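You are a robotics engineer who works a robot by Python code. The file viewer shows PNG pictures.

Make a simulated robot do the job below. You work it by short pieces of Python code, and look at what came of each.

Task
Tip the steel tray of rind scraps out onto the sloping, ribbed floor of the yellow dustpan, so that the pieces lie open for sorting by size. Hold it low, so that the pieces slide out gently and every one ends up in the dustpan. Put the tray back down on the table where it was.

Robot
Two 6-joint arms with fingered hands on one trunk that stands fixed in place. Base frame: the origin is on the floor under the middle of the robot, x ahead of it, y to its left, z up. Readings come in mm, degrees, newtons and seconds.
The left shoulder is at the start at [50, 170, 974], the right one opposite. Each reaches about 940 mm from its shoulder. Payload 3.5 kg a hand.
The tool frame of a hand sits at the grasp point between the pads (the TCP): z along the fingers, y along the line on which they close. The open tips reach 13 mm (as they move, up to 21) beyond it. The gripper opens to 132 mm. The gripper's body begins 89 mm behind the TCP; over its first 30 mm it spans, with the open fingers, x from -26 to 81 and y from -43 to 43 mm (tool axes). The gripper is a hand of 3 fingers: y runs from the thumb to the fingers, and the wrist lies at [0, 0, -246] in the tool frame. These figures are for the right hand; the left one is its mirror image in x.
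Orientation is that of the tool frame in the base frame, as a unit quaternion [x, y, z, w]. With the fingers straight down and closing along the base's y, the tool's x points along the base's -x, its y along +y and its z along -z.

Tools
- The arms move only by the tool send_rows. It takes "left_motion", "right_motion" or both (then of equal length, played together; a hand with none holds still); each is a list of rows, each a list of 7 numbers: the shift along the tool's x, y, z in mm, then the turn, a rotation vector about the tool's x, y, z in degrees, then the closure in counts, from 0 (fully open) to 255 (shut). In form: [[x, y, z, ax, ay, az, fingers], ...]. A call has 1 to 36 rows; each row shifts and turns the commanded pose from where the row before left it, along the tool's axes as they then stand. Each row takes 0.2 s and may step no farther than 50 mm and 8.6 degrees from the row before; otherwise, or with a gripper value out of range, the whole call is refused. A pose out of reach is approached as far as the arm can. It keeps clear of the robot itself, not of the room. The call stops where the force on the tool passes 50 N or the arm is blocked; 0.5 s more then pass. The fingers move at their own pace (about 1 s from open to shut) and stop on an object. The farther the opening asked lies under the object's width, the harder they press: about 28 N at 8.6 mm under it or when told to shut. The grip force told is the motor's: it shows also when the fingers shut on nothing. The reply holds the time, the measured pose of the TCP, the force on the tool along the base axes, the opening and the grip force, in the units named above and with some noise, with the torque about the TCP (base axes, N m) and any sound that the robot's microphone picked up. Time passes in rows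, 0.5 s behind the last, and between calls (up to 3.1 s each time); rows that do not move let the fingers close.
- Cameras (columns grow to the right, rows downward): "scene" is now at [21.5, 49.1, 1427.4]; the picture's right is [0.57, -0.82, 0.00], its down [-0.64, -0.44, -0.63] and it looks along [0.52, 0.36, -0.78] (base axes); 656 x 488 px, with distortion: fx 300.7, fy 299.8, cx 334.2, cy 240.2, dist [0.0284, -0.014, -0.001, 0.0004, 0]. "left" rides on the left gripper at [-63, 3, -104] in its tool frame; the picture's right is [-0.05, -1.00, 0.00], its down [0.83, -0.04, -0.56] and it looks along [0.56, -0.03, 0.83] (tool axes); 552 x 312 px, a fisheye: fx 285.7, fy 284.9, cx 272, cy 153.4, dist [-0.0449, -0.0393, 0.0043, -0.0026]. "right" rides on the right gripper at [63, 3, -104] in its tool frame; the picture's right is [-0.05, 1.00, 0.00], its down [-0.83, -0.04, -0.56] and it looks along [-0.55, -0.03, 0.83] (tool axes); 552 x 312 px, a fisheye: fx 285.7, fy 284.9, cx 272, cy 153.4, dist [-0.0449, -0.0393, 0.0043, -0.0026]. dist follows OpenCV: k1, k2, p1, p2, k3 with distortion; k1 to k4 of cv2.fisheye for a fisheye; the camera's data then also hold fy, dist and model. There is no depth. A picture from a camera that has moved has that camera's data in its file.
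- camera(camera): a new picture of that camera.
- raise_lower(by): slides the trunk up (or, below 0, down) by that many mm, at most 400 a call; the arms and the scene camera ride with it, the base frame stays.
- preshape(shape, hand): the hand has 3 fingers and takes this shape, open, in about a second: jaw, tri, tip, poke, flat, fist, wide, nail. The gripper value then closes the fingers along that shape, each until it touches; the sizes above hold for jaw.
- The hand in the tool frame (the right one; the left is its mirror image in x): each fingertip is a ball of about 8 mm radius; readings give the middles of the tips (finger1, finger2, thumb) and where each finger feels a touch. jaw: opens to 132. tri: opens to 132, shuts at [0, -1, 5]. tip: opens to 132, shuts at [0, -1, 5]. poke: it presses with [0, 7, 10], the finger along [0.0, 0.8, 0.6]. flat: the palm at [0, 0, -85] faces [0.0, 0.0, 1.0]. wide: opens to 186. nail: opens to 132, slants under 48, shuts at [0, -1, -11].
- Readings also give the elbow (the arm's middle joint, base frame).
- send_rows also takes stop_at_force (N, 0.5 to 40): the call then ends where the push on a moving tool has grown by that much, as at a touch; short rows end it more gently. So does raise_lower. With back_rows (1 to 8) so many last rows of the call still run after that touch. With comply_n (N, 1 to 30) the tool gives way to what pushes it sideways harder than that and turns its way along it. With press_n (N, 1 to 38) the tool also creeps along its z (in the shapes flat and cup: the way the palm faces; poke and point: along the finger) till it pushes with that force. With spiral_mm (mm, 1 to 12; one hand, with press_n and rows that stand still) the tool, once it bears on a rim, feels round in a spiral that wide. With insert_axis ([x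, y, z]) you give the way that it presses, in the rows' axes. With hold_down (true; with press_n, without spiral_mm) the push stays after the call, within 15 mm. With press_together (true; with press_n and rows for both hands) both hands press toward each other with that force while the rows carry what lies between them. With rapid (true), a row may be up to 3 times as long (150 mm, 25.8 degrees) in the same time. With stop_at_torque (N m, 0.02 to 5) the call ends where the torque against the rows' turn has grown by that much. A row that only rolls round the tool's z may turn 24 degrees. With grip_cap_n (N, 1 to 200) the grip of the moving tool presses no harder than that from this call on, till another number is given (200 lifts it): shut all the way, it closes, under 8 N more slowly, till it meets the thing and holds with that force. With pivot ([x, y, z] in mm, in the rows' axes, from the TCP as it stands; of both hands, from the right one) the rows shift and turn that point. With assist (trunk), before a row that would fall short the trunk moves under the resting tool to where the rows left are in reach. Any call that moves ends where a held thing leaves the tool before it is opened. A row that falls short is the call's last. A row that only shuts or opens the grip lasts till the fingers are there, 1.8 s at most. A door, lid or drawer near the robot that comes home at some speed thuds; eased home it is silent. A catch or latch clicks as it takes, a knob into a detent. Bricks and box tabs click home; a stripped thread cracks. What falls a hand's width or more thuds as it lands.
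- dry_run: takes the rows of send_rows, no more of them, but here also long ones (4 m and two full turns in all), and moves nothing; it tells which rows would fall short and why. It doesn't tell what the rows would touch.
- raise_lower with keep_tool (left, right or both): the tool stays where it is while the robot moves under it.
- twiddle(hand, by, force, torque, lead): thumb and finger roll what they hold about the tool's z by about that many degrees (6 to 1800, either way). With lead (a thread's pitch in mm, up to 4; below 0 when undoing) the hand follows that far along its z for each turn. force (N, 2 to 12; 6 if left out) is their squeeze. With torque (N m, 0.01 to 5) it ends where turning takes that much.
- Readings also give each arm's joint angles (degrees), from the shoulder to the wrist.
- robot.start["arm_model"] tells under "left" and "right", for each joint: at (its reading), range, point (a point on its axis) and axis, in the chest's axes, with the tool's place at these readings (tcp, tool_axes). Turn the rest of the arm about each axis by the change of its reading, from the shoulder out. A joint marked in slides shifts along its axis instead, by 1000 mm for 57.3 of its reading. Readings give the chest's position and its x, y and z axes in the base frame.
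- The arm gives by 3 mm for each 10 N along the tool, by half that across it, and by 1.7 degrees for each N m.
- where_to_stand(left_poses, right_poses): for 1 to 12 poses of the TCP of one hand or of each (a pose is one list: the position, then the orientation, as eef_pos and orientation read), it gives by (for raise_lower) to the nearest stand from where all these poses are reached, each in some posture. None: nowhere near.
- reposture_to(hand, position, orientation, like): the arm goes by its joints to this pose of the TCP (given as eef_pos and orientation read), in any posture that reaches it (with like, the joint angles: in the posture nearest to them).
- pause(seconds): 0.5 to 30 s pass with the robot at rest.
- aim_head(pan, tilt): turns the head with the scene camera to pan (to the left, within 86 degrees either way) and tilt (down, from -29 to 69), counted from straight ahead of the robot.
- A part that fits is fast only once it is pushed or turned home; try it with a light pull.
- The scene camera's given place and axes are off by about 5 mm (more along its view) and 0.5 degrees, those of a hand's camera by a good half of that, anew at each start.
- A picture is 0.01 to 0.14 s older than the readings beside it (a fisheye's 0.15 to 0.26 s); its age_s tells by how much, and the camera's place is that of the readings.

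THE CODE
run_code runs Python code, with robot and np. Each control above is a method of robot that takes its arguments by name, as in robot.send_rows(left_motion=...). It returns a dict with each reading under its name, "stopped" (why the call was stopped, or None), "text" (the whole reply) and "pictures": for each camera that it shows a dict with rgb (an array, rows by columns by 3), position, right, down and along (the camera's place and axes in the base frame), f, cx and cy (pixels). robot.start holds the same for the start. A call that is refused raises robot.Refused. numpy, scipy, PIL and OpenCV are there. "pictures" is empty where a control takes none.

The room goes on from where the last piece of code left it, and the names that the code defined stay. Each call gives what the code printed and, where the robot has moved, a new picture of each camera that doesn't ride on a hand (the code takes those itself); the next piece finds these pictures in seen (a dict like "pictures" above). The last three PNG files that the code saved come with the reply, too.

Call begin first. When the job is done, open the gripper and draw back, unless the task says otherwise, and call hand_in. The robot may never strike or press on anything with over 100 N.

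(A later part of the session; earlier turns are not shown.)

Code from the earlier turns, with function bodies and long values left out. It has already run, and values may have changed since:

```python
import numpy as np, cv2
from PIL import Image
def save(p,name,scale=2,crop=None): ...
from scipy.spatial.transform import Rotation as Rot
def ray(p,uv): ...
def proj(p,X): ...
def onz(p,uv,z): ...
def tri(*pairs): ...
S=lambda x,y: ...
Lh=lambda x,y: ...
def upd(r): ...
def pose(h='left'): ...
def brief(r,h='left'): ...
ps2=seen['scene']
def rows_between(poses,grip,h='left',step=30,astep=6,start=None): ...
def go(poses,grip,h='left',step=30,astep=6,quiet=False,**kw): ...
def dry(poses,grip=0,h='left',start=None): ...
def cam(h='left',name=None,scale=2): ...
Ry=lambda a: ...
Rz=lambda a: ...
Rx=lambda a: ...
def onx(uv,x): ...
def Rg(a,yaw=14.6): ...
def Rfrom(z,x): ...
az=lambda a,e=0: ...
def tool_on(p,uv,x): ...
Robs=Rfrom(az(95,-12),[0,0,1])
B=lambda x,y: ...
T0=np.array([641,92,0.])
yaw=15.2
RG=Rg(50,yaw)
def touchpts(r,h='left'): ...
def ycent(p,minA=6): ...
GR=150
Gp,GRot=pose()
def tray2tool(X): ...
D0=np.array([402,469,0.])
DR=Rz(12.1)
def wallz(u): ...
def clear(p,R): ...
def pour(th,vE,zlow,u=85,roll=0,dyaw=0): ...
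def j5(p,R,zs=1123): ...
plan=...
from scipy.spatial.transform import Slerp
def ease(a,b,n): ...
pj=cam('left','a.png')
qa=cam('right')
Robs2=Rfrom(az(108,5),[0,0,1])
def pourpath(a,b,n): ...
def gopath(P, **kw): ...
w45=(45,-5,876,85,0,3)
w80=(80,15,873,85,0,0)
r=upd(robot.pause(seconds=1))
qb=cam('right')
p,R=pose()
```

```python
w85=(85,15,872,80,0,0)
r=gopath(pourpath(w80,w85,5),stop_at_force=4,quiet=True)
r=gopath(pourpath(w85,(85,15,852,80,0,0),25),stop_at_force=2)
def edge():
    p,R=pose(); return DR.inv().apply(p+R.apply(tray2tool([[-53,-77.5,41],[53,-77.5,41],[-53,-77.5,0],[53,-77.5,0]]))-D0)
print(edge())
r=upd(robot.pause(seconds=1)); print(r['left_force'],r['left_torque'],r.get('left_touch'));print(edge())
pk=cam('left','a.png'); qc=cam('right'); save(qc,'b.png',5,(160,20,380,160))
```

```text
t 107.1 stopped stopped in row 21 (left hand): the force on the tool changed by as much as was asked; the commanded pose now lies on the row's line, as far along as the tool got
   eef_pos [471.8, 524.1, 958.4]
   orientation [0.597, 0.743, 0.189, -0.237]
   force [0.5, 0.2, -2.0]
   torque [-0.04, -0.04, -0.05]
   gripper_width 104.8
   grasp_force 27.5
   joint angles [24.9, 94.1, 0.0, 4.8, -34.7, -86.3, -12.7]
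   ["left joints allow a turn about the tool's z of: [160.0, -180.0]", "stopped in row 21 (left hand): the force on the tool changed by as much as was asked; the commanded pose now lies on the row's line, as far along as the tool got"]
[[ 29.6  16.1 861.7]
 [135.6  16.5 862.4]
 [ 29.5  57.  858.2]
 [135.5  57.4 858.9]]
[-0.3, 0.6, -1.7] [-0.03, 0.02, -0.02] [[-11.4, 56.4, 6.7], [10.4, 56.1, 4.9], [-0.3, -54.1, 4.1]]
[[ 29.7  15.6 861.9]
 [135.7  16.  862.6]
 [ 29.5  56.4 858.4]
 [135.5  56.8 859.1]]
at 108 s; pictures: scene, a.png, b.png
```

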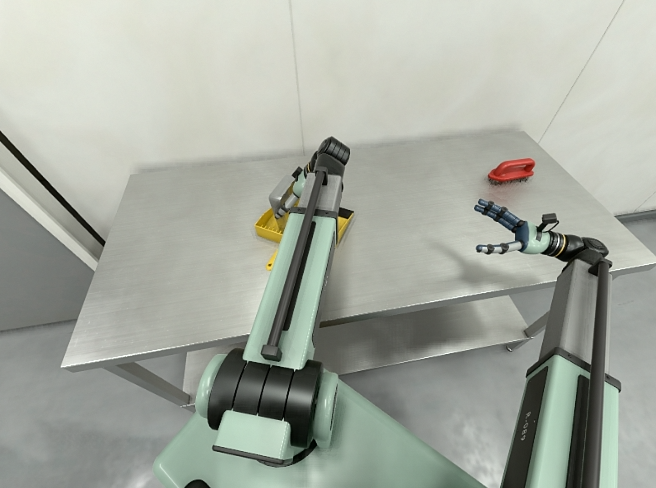

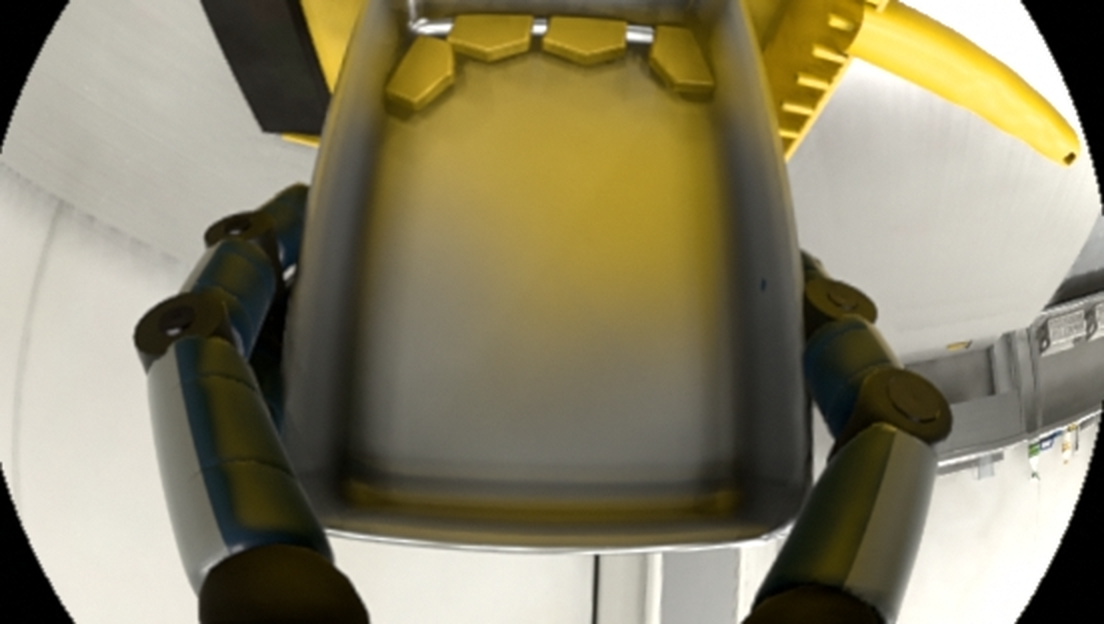

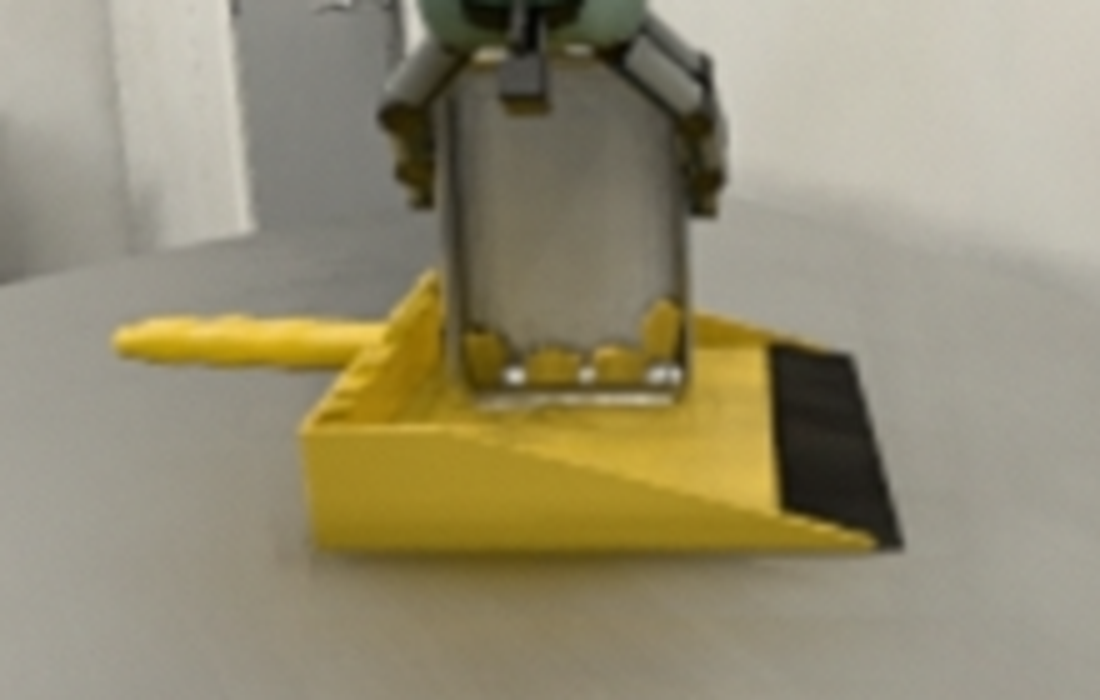

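```python
wa=(85,15,866,80,0,0); wb=(90,12,867,80,0,0); wc=(104,8,867,80,0,0)
gopath([pour(*wa)],step=3,quiet=True)
r=gopath(pourpath(wa,wb,6)+pourpath(wb,wc,22),stop_at_force=3)
r=upd(robot.pause(seconds=1)); print(r['left_force'],r['left_torque'],r.get('left_touch'));print(edge())
pk=cam('left','a.png'); qc=cam('right'); save(qc,'b.png',5,(160,20,380,160))
```

```text
t 115.1 stopped None
   eef_pos [480.9, 482.8, 966.0]
   orientation [0.561, 0.691, 0.285, -0.355]
   force [-0.4, 0.4, -2.0]
   torque [-0.03, -0.01, 0.05]
   gripper_width 104.7
   grasp_force 28.1
   joint angles [13.7, 88.5, 0.0, 3.9, -54.3, -88.0, 0.0]
   ["left joints allow a turn about the tool's z of: [170.0, -170.0]"]
[0.6, 0.1, -1.7] [-0.05, -0.02, -0.02] [[-11.5, 56.5, 6.3], [10.9, 56.5, 5.0], [-0.4, -54.0, 3.7]]
[[ 29.4   6.8 867.3]
 [135.4   6.2 867.6]
 [ 29.6  46.6 877.3]
 [135.6  46.  877.5]]
at 116 s; pictures: scene, a.png, b.png
```

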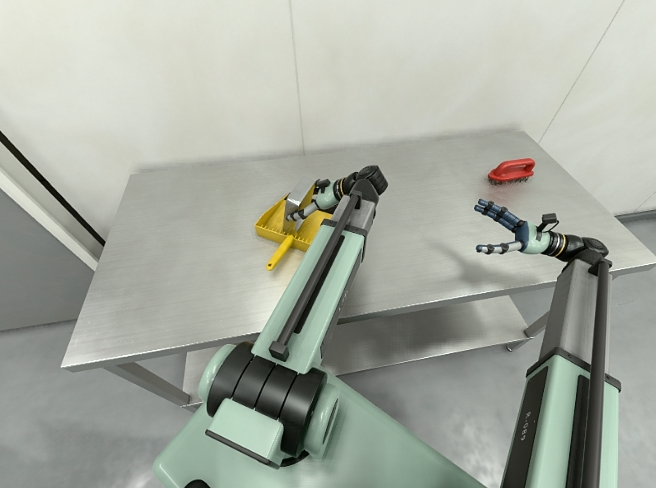

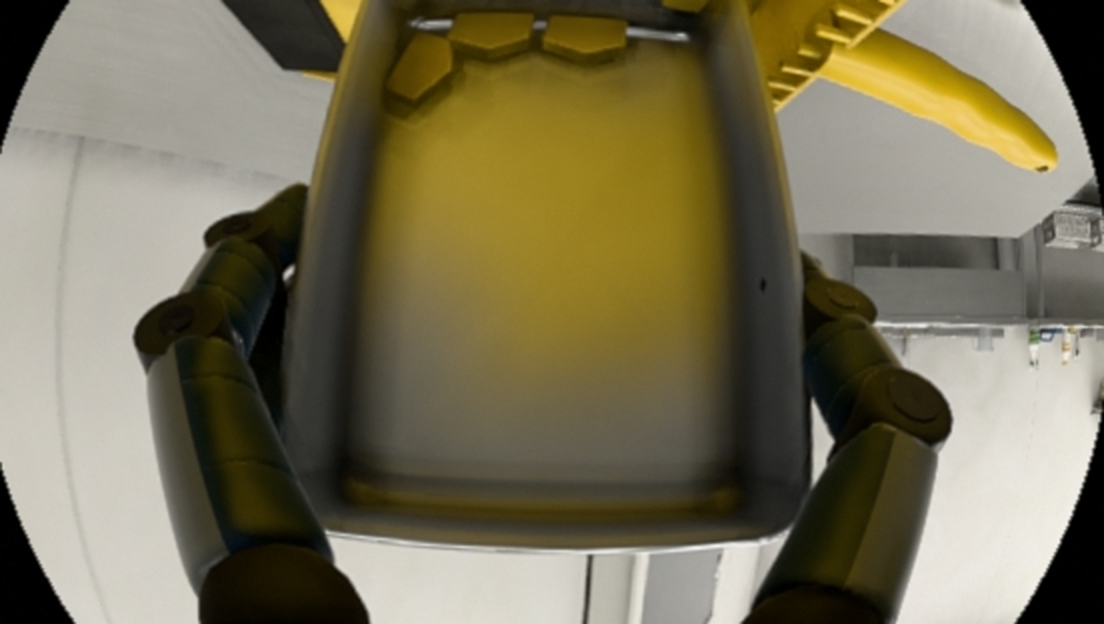

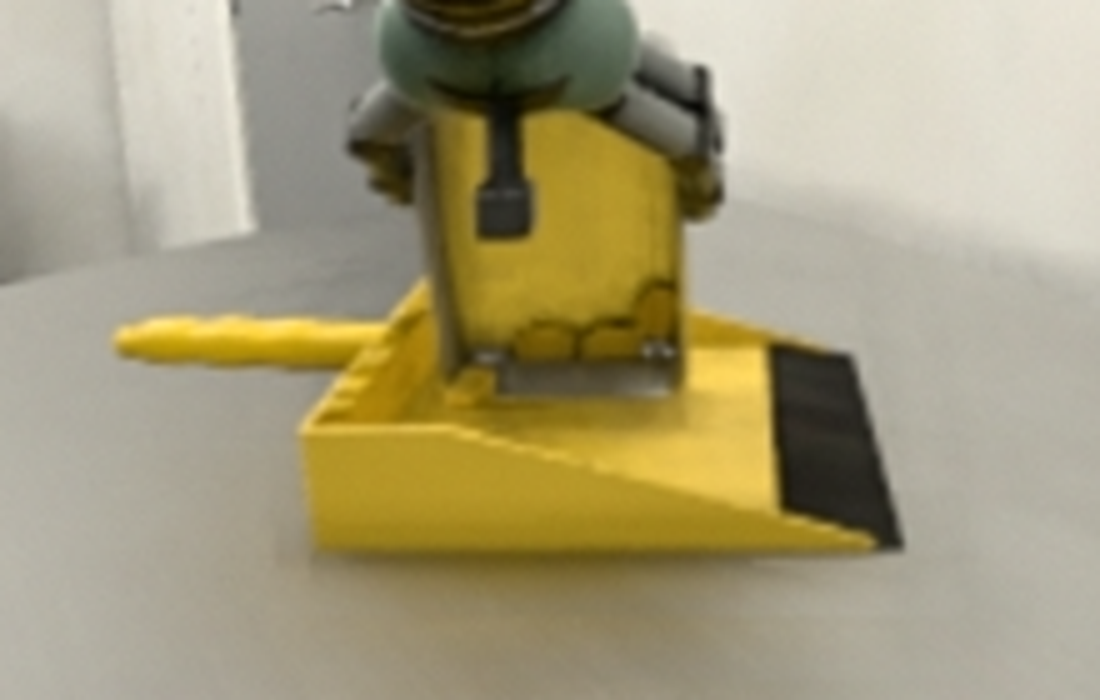

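```python
wd=(118,12,867,80,0,0)
print(clear(*pour(*wd)))
r=gopath(pourpath(wc,wd,28),stop_at_force=3)
r=upd(robot.pause(seconds=1)); print(r['left_force'],r['left_torque'],r.get('left_touch'));print(edge()); print([l for l in r['text'].split('\n') if 'sound' in l or 'hear' in l])
pk=cam('left','a.png'); qc=cam('right'); save(qc,'b.png',5,(160,20,380,160))
ps=cam('scene'); save(ps,'c.png',8,(245,165,385,280))
```

```text
{'tray': 5, 'cam': 34, 'body': 62, 'wrist': 140, 'fing': 33}
t 122.0 stopped None
   eef_pos [482.4, 466.0, 958.2]
   orientation [0.521, 0.646, 0.348, -0.436]
   force [0.4, -0.3, -2.3]
   torque [-0.07, -0.01, 0.01]
   gripper_width 104.7
   grasp_force 28.0
   joint angles [8.4, 81.7, 0.0, 4.3, -67.7, -90.8, 8.8]
   ["left joints allow a turn about the tool's z of: [180.0, -160.0]"]
[0.1, 0.1, -2.5] [-0.06, 0.0, 0.01] [[-12.0, 55.7, 6.3], [11.4, 56.3, 4.2], [0.1, -53.7, 4.0]]
[[ 26.5  13.1 864.5]
 [132.5  13.1 864.4]
 [ 26.5  49.4 883.5]
 [132.5  49.4 883.3]]
[]
at 123 s; pictures: scene, a.png, b.png, c.png
```

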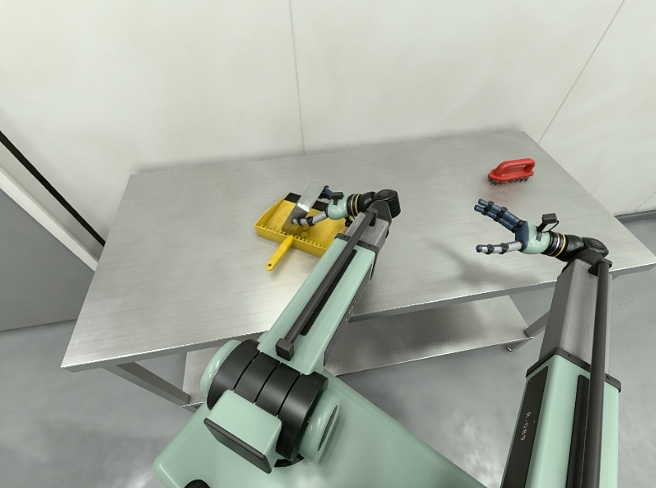

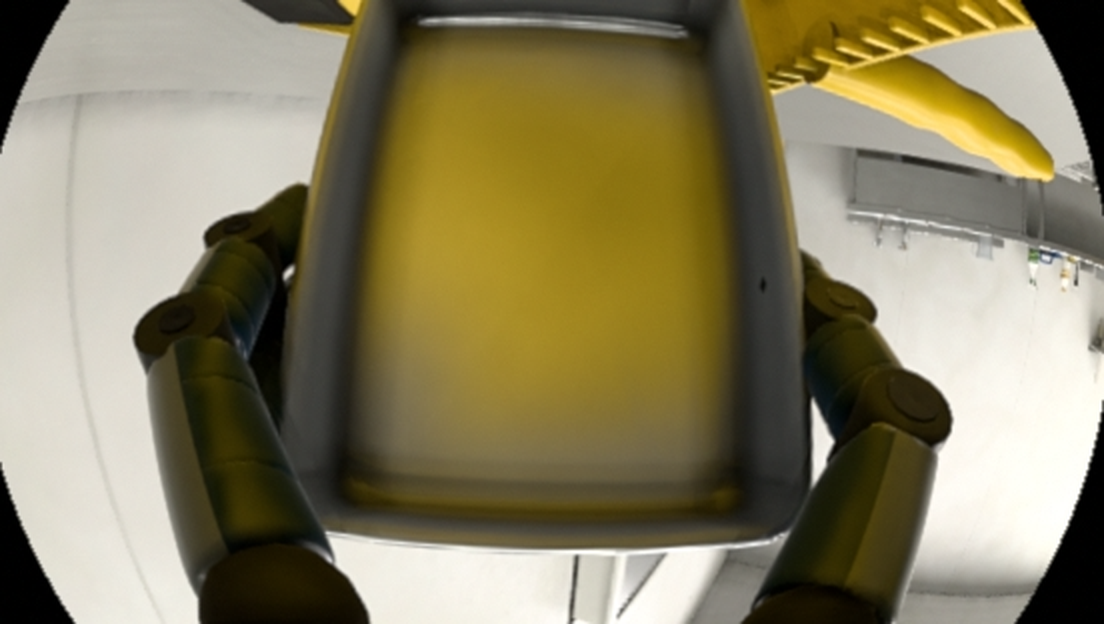

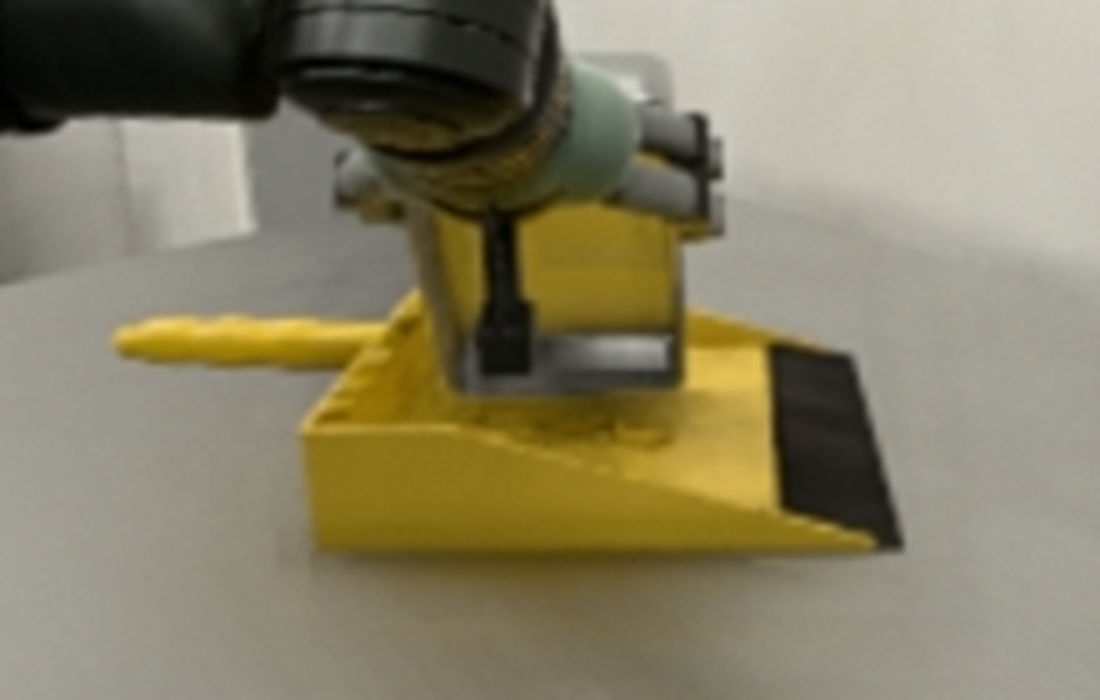

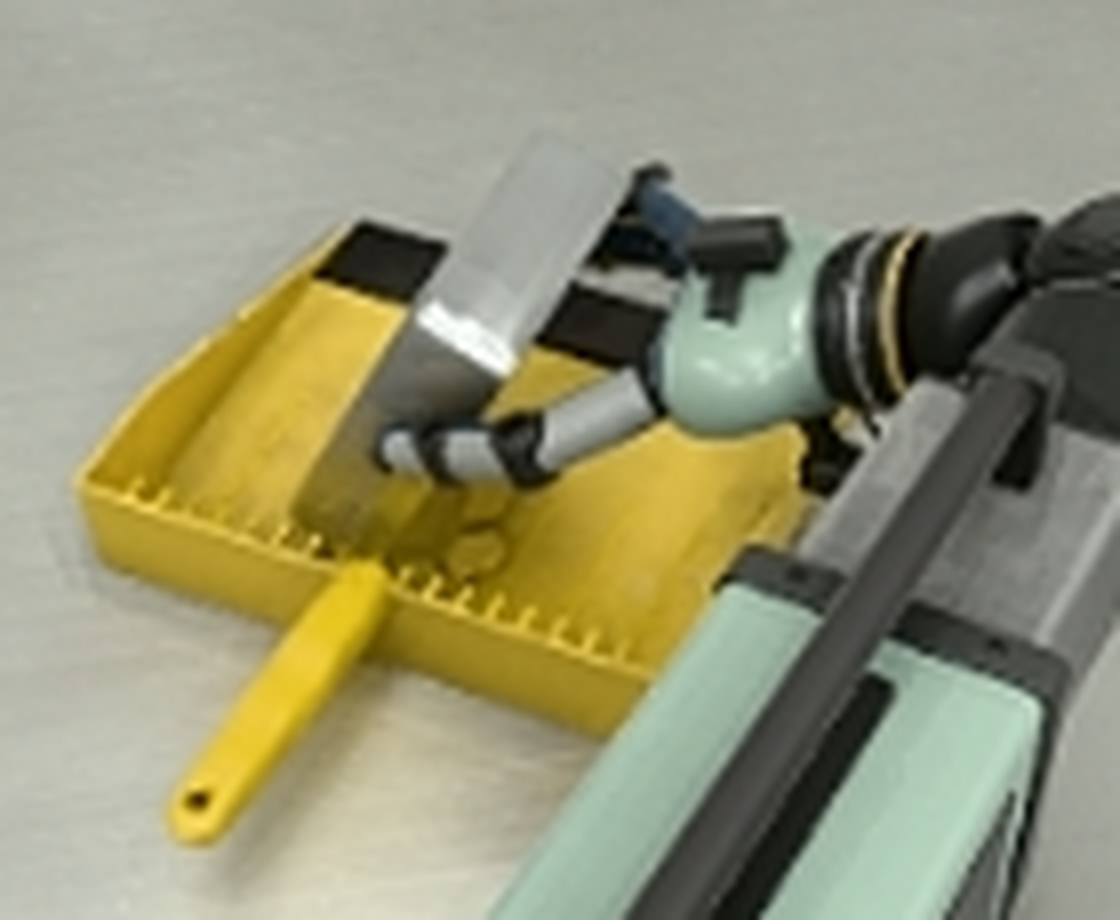

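```python
we=(121,22,885,84,0,0); print(clear(*pour(*we)))
r=gopath(pourpath(wd,we,10),stop_at_force=3)
wf=(100,30,905,88,0,0)
r=upd(robot.pause(seconds=1))
qc=cam('right'); save(qc,'a.png',5,(160,20,380,160))
r=gopath(pourpath(we,wf,12),stop_at_force=4)
r=upd(robot.pause(seconds=1))
qc=cam('right'); save(qc,'b.png',5,(160,20,380,160))
ps=cam('scene'); save(ps,'c.png',8,(245,165,385,280))
```

```text
{'tray': 23, 'cam': 31, 'body': 74, 'wrist': 145, 'fing': 49}
t 125.5 stopped None
   eef_pos [485.6, 470.7, 977.7]
   orientation [0.509, 0.633, 0.364, -0.456]
   force [0.1, -0.5, -2.3]
   torque [-0.06, 0.01, -0.01]
   gripper_width 104.7
   grasp_force 27.9
   joint angles [8.1, 82.2, 0.0, 4.5, -71.1, -91.9, 8.5]
   ["left joints allow a turn about the tool's z of: [180.0, -160.0]"]
t 129.5 stopped None
   eef_pos [479.4, 515.9, 1004.8]
   orientation [0.567, 0.704, 0.265, -0.335]
   force [0.4, -0.9, -1.4]
   torque [-0.04, -0.02, -0.02]
   gripper_width 104.7
   grasp_force 27.8
   joint angles [18.2, 94.3, 0.0, 4.6, -50.5, -88.6, -7.4]
   ["left joints allow a turn about the tool's z of: [160.0, -180.0]"]
at 130 s; pictures: scene, a.png, b.png, c.png
```

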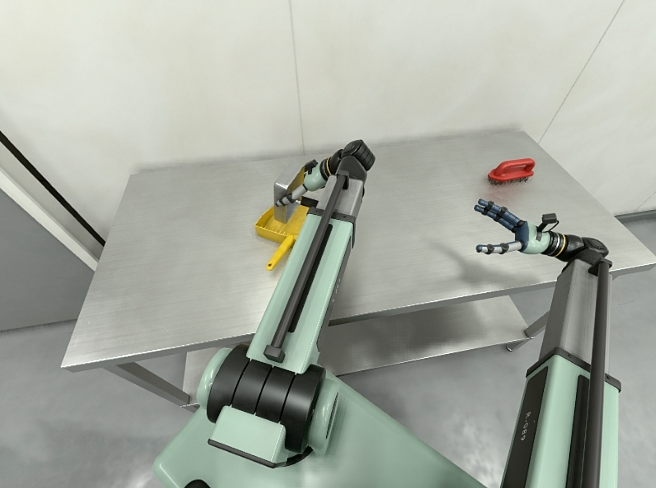

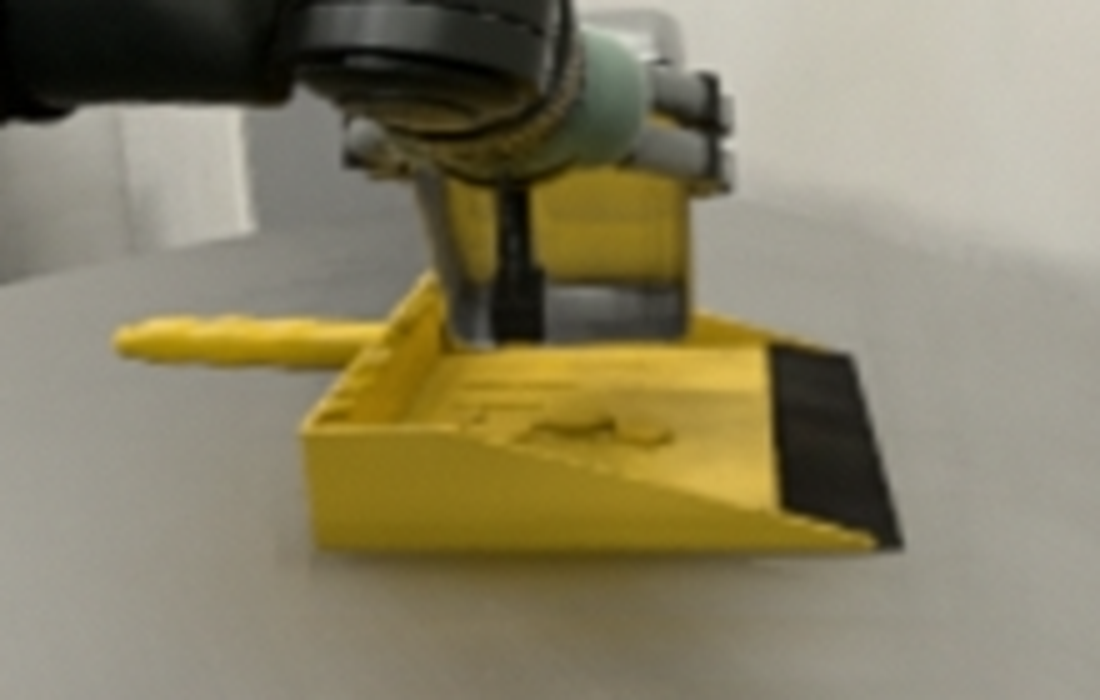

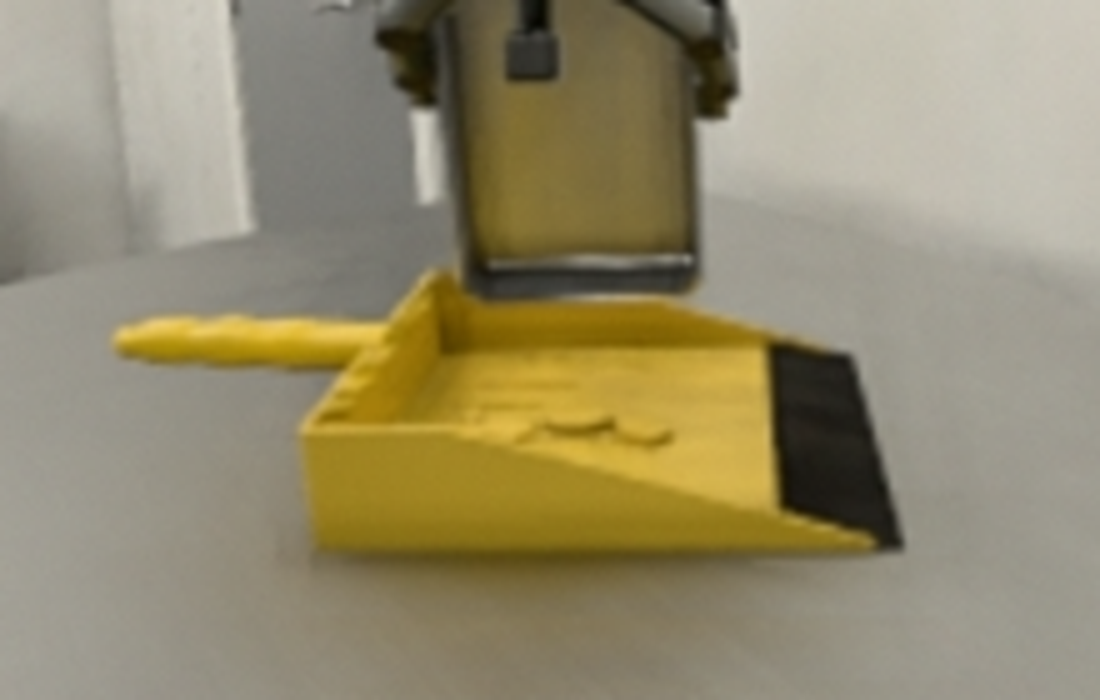

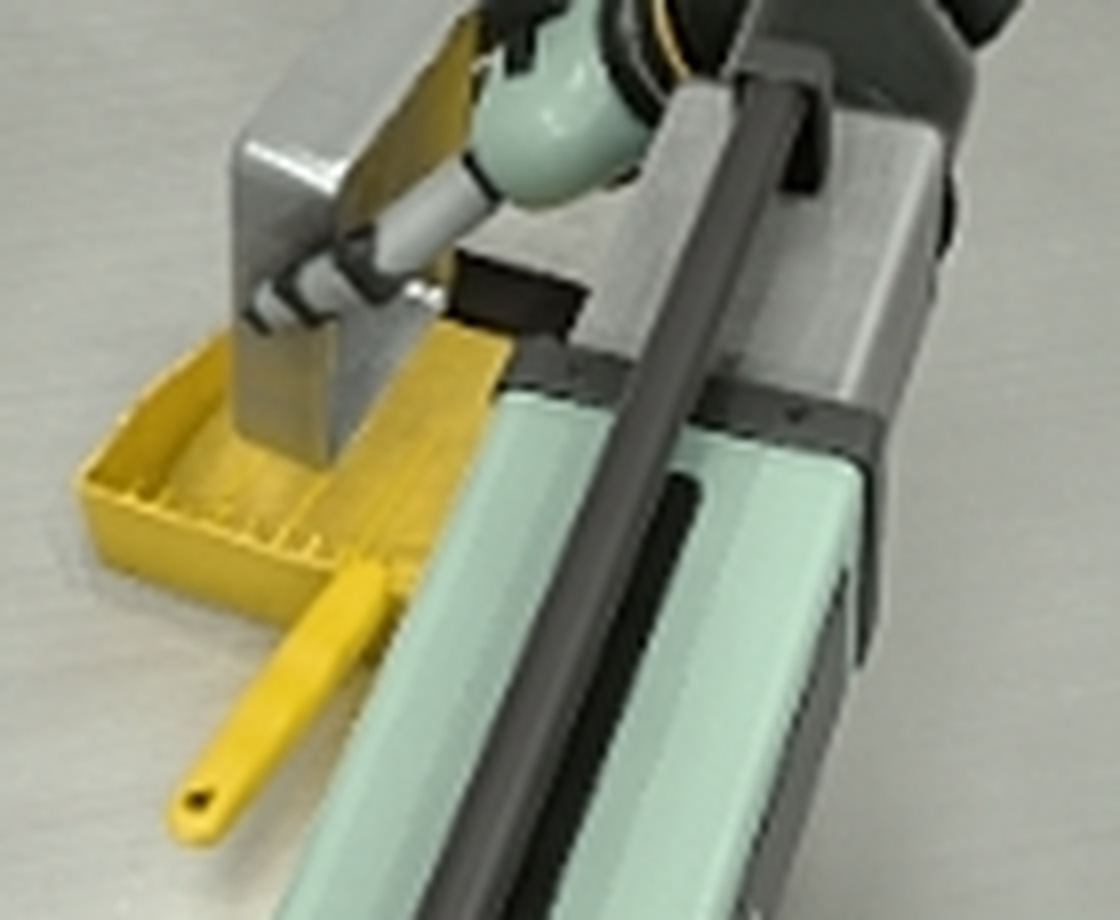

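```python
go([([640,-80,1020],Robs)],0,h='right',step=15,quiet=True)
wg=(60,-15,925,92,0,3); wh=(30,-60,930,95,0,9); wi=(0,-105,935,100,0,15)
for w in (wg,wh,wi): print(clear(*pour(*w)),j5(*pour(*w)))
r=gopath(pourpath(wf,wg,12)+pourpath(wg,wh,10)+pourpath(wh,wi,12))
if not r['stopped'] and 'out of reach' not in r['text']:
    r=go(ease(pose(),(Gp+[0,0,80],GRot),26),GR)
    r=go(ease(pose(),(Gp+[0,0,14],GRot),10),GR)
r=upd(robot.pause(seconds=1)); print(r['left_eef_pos'],r['left_force'],r.get('left_touch'))
pk=cam('left','a.png'); qc=cam('right'); save(qc,'b.png',5,(190,30,400,210))
```

```text
{'tray': 63, 'cam': 236, 'body': 239, 'wrist': 351, 'fing': 104} (101, 563)
{'tray': 67, 'cam': 236, 'body': 211, 'wrist': 282, 'fing': 80} (109, 589)
{'tray': 33, 'cam': 182, 'body': 92, 'wrist': 194, 'fing': 34} (111, 582)
t 139.9 stopped None
   eef_pos [474.1, 471.7, 962.8]
   orientation [0.476, 0.772, -0.225, 0.355]
   force [0.4, -1.2, -1.4]
   torque [0.08, 0.04, 0.01]
   gripper_width 104.9
   grasp_force 28.3
   joint angles [53.5, 90.0, 0.0, 9.2, 46.1, -110.6, -17.9]
   ["left joints allow a turn about the tool's z of: [150.0, -190.0]"]
t 145.5 stopped None
   eef_pos [631.1, 115.6, 955.9]
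   orientation [0.551, 0.719, -0.258, 0.336]
   force [0.4, 0.4, -2.9]
   torque [0.06, 0.03, 0.01]
   gripper_width 104.9
   grasp_force 28.3
   joint angles [13.1, 89.0, 0.0, 7.4, 49.8, -87.9, 0.6]
   ["left joints allow a turn about the tool's z of: [170.0, -170.0]"]
t 148.0 stopped None
   eef_pos [628.6, 117.1, 890.7]
   orientation [0.551, 0.721, -0.256, 0.333]
   force [1.3, 0.5, -2.1]
   torque [0.06, 0.01, 0.03]
   gripper_width 104.9
   grasp_force 27.8
   joint angles [13.3, 82.3, 0.0, 7.5, 49.8, -83.8, -4.5]
   ["left joints allow a turn about the tool's z of: [160.0, -170.0]"]
[628.4, 116.7, 890.8] [-0.4, 0.3, -1.7] [[-12.2, 56.4, 6.3], [10.7, 56.3, 4.1], [-0.4, -53.7, 4.8]]
at 149 s; pictures: scene, a.png, b.png
```

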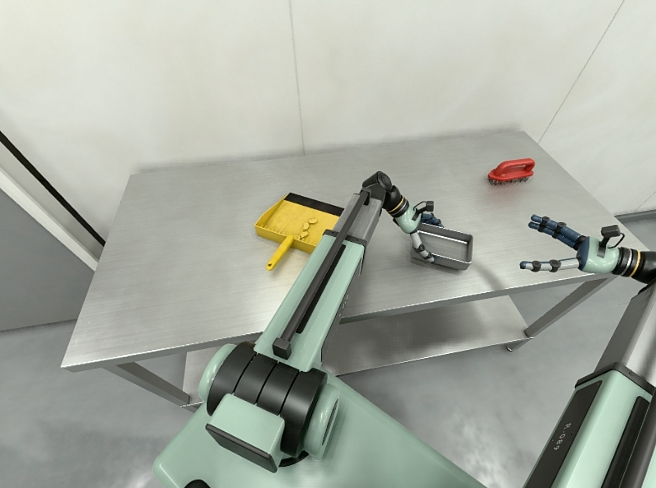

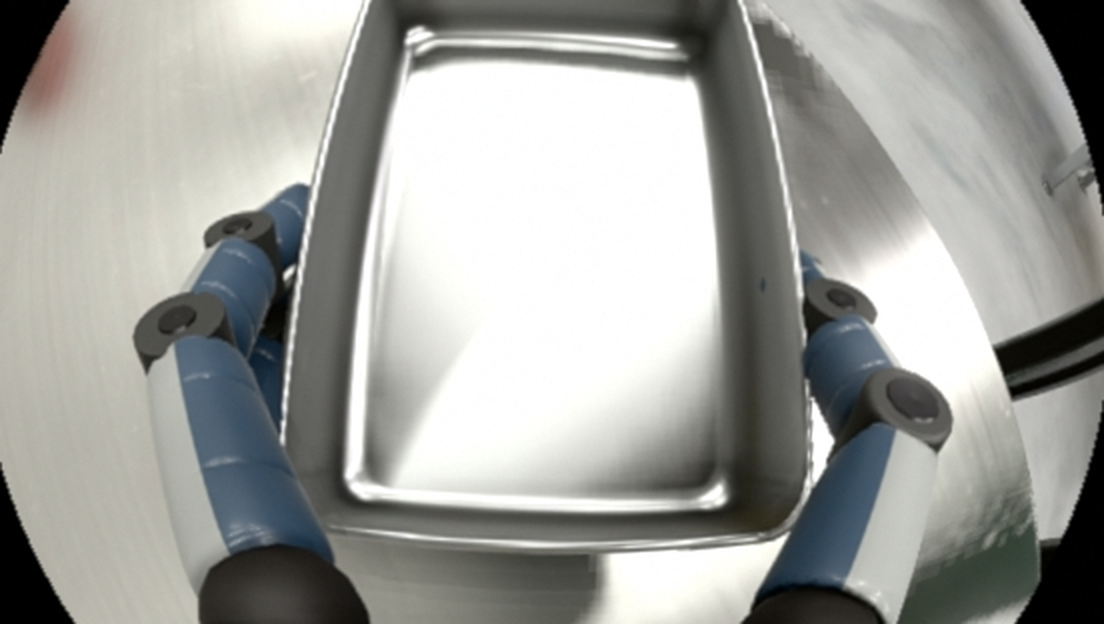

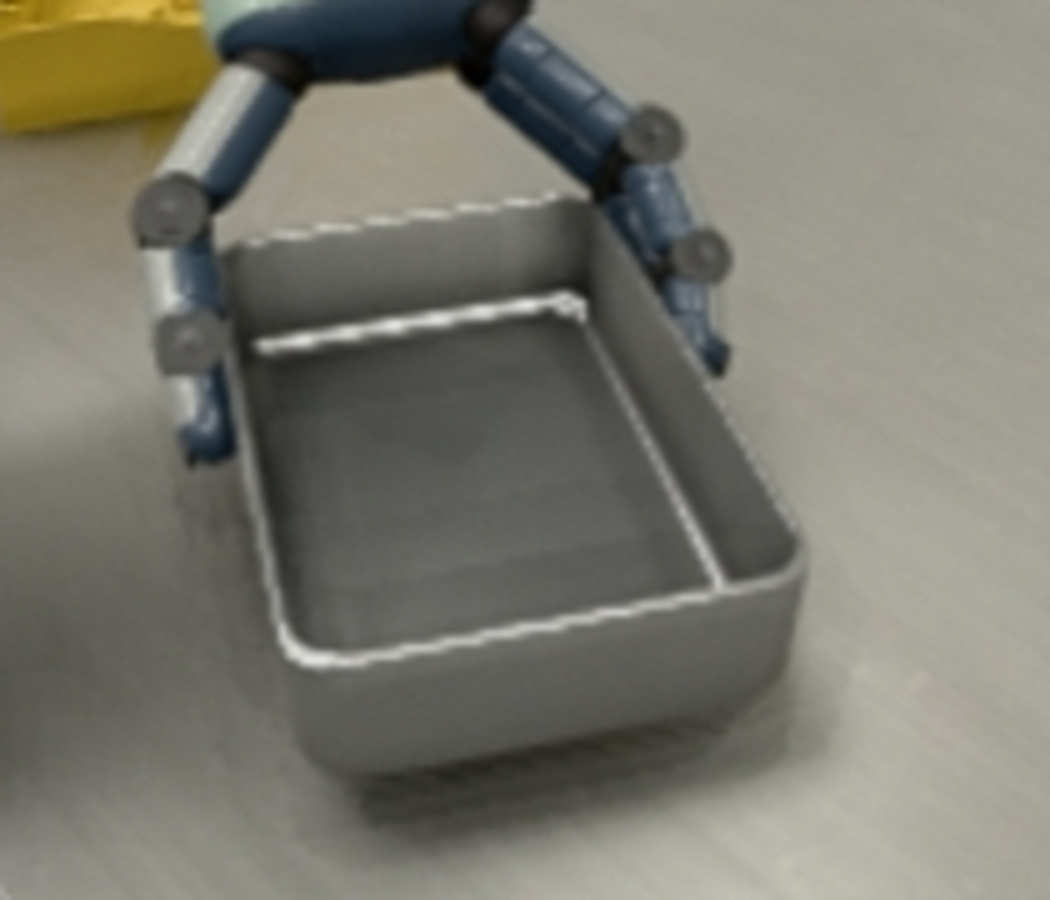

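```python
r=go([(Gp+[0.3,-1.5,-4],GRot)],GR,step=0.8,stop_at_force=3)
r=upd(robot.pause(seconds=1.5)); print(r['left_eef_pos'],r['left_force'],r['left_torque'],r.get('left_touch'))
qc=cam('right'); save(qc,'b.png',5,(190,30,400,210))
```

```text
t 153.7 stopped stopped in row 21 (left hand): the force on the tool changed by as much as was asked; the commanded pose now lies on the row's line, as far along as the tool got
   eef_pos [627.7, 114.2, 876.5]
   orientation [0.552, 0.72, -0.255, 0.333]
   force [0.8, 0.8, 0.1]
   torque [0.05, -0.13, 0.0]
   gripper_width 104.7
   grasp_force 27.5
   joint angles [12.9, 80.8, 0.0, 7.6, 50.0, -82.4, -5.6]
   ["left joints allow a turn about the tool's z of: [160.0, -170.0]", "stopped in row 21 (left hand): the force on the tool changed by as much as was asked; the commanded pose now lies on the row's line, as far along as the tool got"]
[627.6, 114.2, 876.6] [0.6, -0.3, 0.0] [0.05, -0.11, 0.01] [[-12.5, 56.0, 5.7], [10.6, 56.3, 4.8], [0.3, -54.3, 3.9]]
at 155 s; pictures: scene, b.png
```

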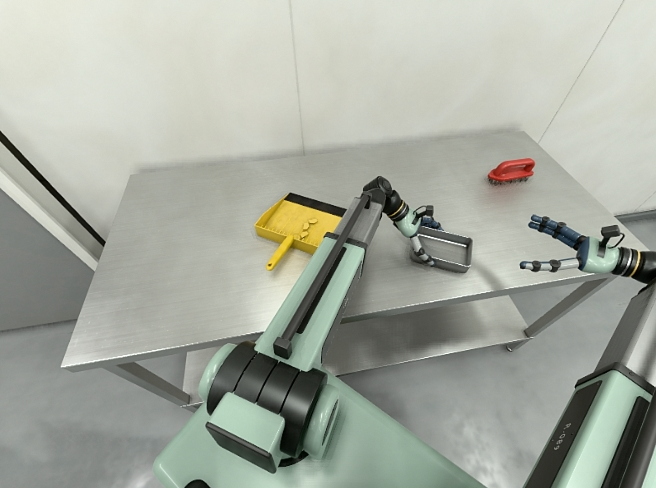

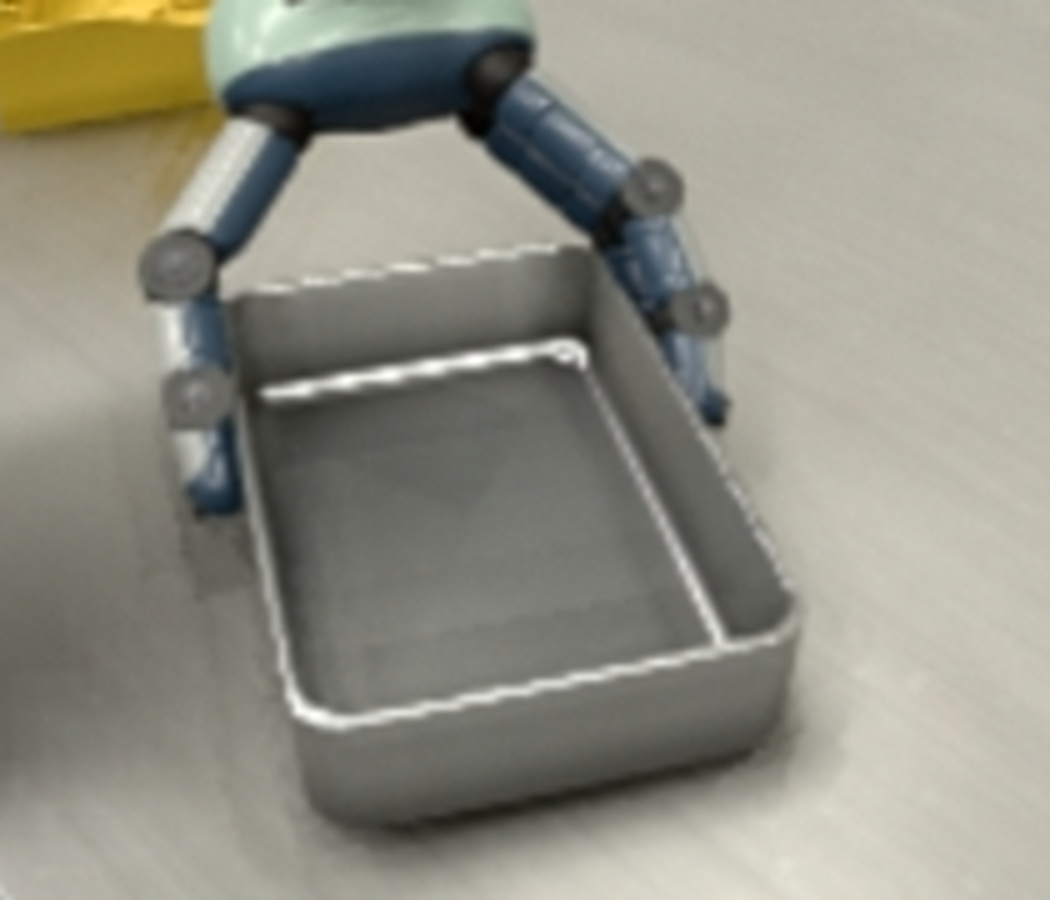

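```python
r=upd(robot.send_rows(left_motion=[[0,0,0,0,0,0,g] for g in (122,114,106,96,80,60,30,30)])); print(r['left_gripper_width'],r.get('left_touch'))
p,R=pose()
go([(p+[0,0,50],R)],30,step=8,stop_at_force=5,quiet=True)
go([([632,130,960],RG)],30,step=15,quiet=True)
r=upd(robot.pause(seconds=1.5))
pm=cam('left','a.png')
go([([560,330,1000],Rg(30)),([495,480,985],Rg(34,20))],30,step=20)
r=upd(robot.pause(seconds=1.5))
pn=cam('left','b.png'); save(pn,'c.png',6,(180,70,380,240))
```

```text
160.0 None
t 173.2 stopped None
   eef_pos [494.3, 479.5, 984.0]
   orientation [0.549, 0.783, -0.166, 0.239]
   force [-0.2, 0.9, 0.7]
   torque [-0.05, 0.02, 0.04]
   gripper_width 160.0
   grasp_force 0.0
   joint angles [47.4, 96.4, 0.0, 10.0, 31.6, -110.3, -19.9]
   ["left joints allow a turn about the tool's z of: [150.0, -190.0]"]
at 175 s; pictures: scene, a.png, b.png, c.png
```

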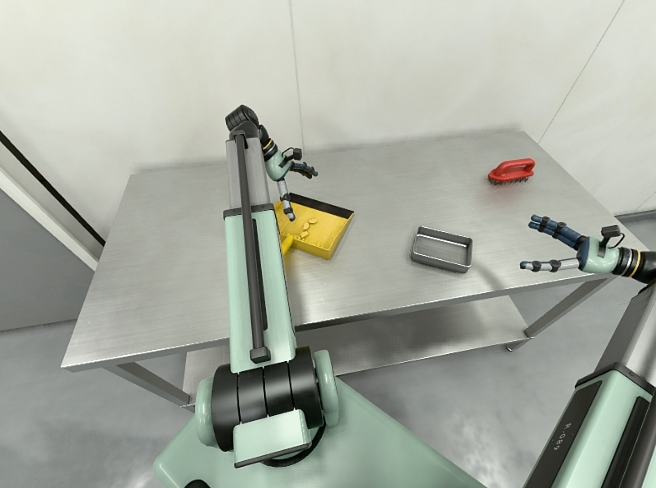

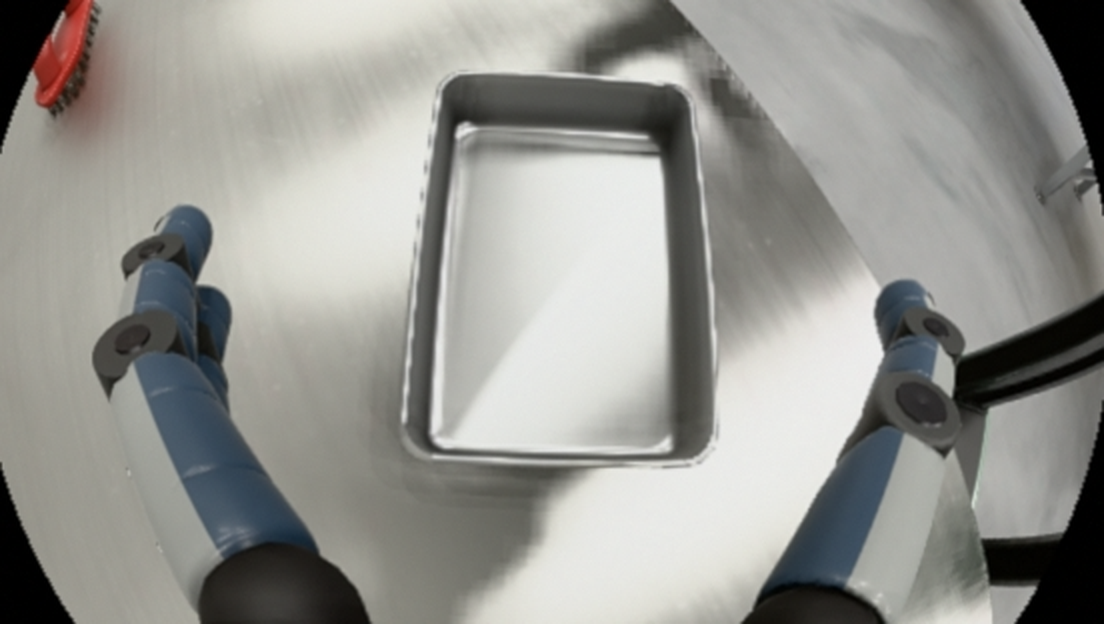

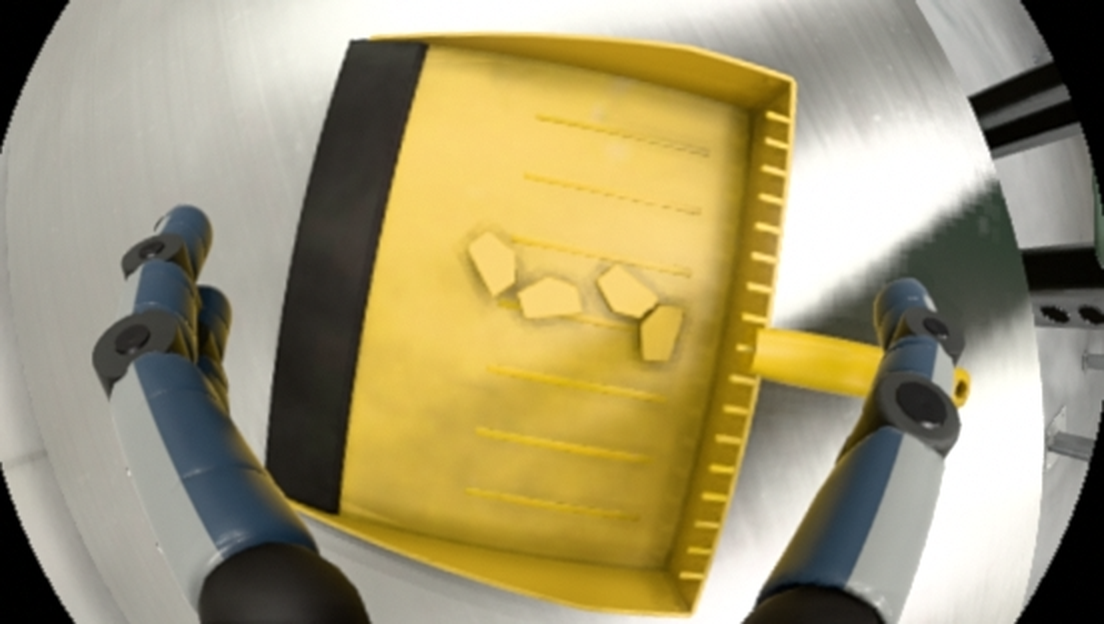

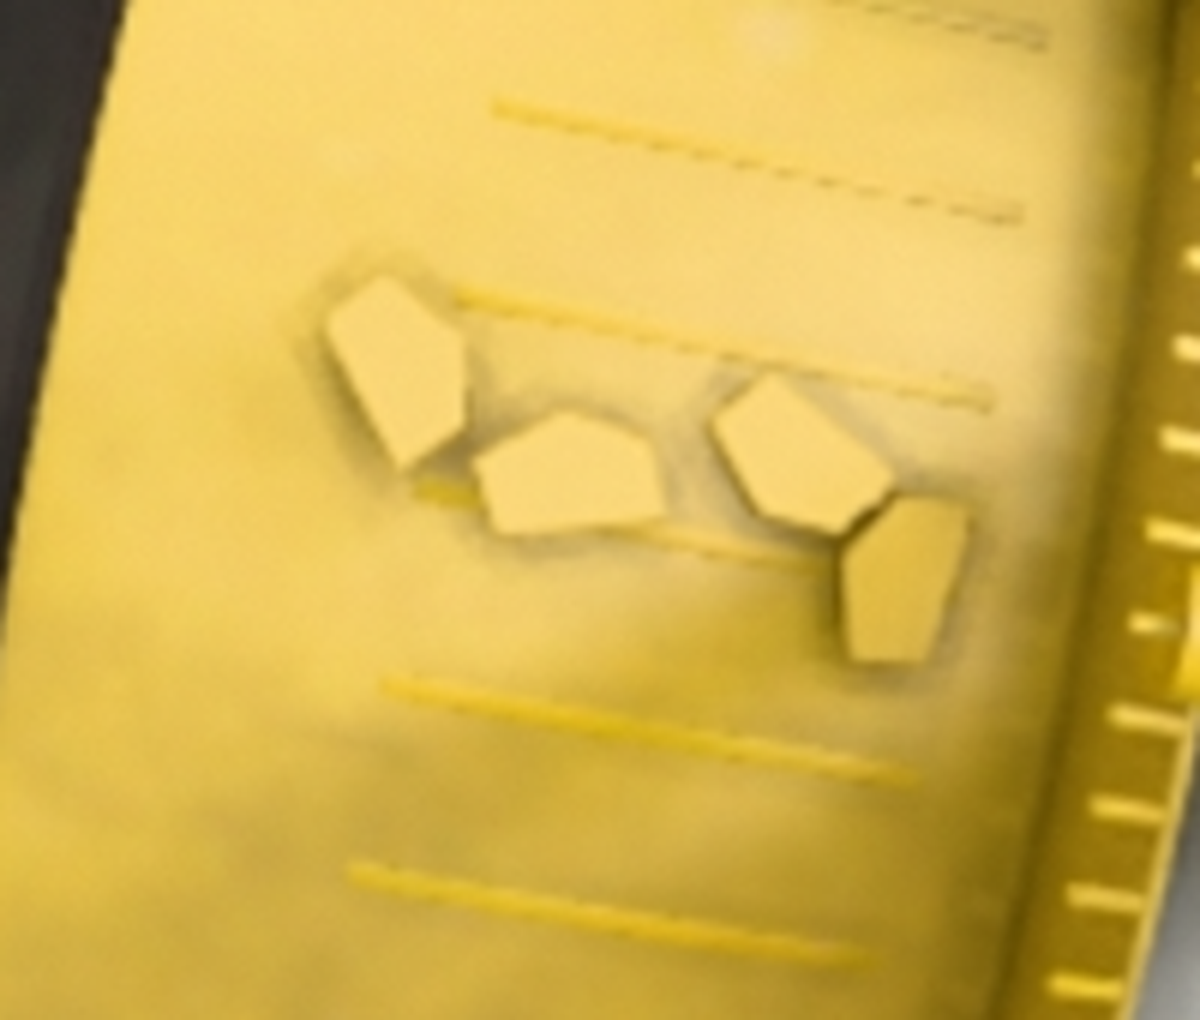

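```python
go([([560,330,1050],Rg(20)),([580,60,1070],Rg(0))],0,step=25)
go([([560,-200,1060],Robs)],0,h='right',step=20,quiet=True)
r=upd(robot.pause(seconds=1.5)); print(r['left_eef_pos'],r['left_gripper_width'],r['right_eef_pos'],r['right_gripper_width'])
ps5=cam('scene')
e2={'far':[(432,110),(411,260),(401,420)],'near':[(697,125),(712,280),(719,425)],'left':[(450,464),(560,467),(675,468)],'right':[(475,70),(565,73),(660,82)]}
for k,e in e2.items():
    X=onz(pm,[Lh(*u) for u in e],890); print(k,Rz(-yaw).apply(X-T0)[:,:2].round(1).tolist())
a=Image.fromarray(ps2['rgb']).crop((240,145,550,290)).resize((1240,580),Image.LANCZOS)
b=Image.fromarray(ps5['rgb']).crop((240,145,550,290)).resize((1240,580),Image.LANCZOS)
c=Image.new('RGB',(1240,1160));c.paste(a,(0,0));c.paste(b,(0,580));c.save('c.png')
```

```text
t 179.1 stopped None
   eef_pos [580.6, 58.2, 1071.2]
   orientation [0.609, 0.793, 0.0, -0.001]
   force [0.1, -0.3, 0.2]
   torque [0.01, -0.02, -0.01]
   gripper_width 185.1
   grasp_force 0.0
   joint angles [-12.2, 109.4, 0.0, 9.1, -0.2, -109.7, 27.0]
   ["left joints allow a turn about the tool's z of: [190.0, -140.0]"]
[580.6, 58.0, 1071.2] 185.1 [591.2, -155.0, 1046.1] 131.8
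far [[46.4, -53.4], [45.9, 11.4], [44.0, 67.1]]
near [[-60.4, -53.9], [-60.8, 13.3], [-61.8, 65.1]]
left [[27.0, 80.4], [-8.3, 79.5], [-46.3, 79.5]]
right [[31.3, -75.1], [-6.1, -75.3], [-46.3, -75.0]]
at 182 s; pictures: scene, c.png
```

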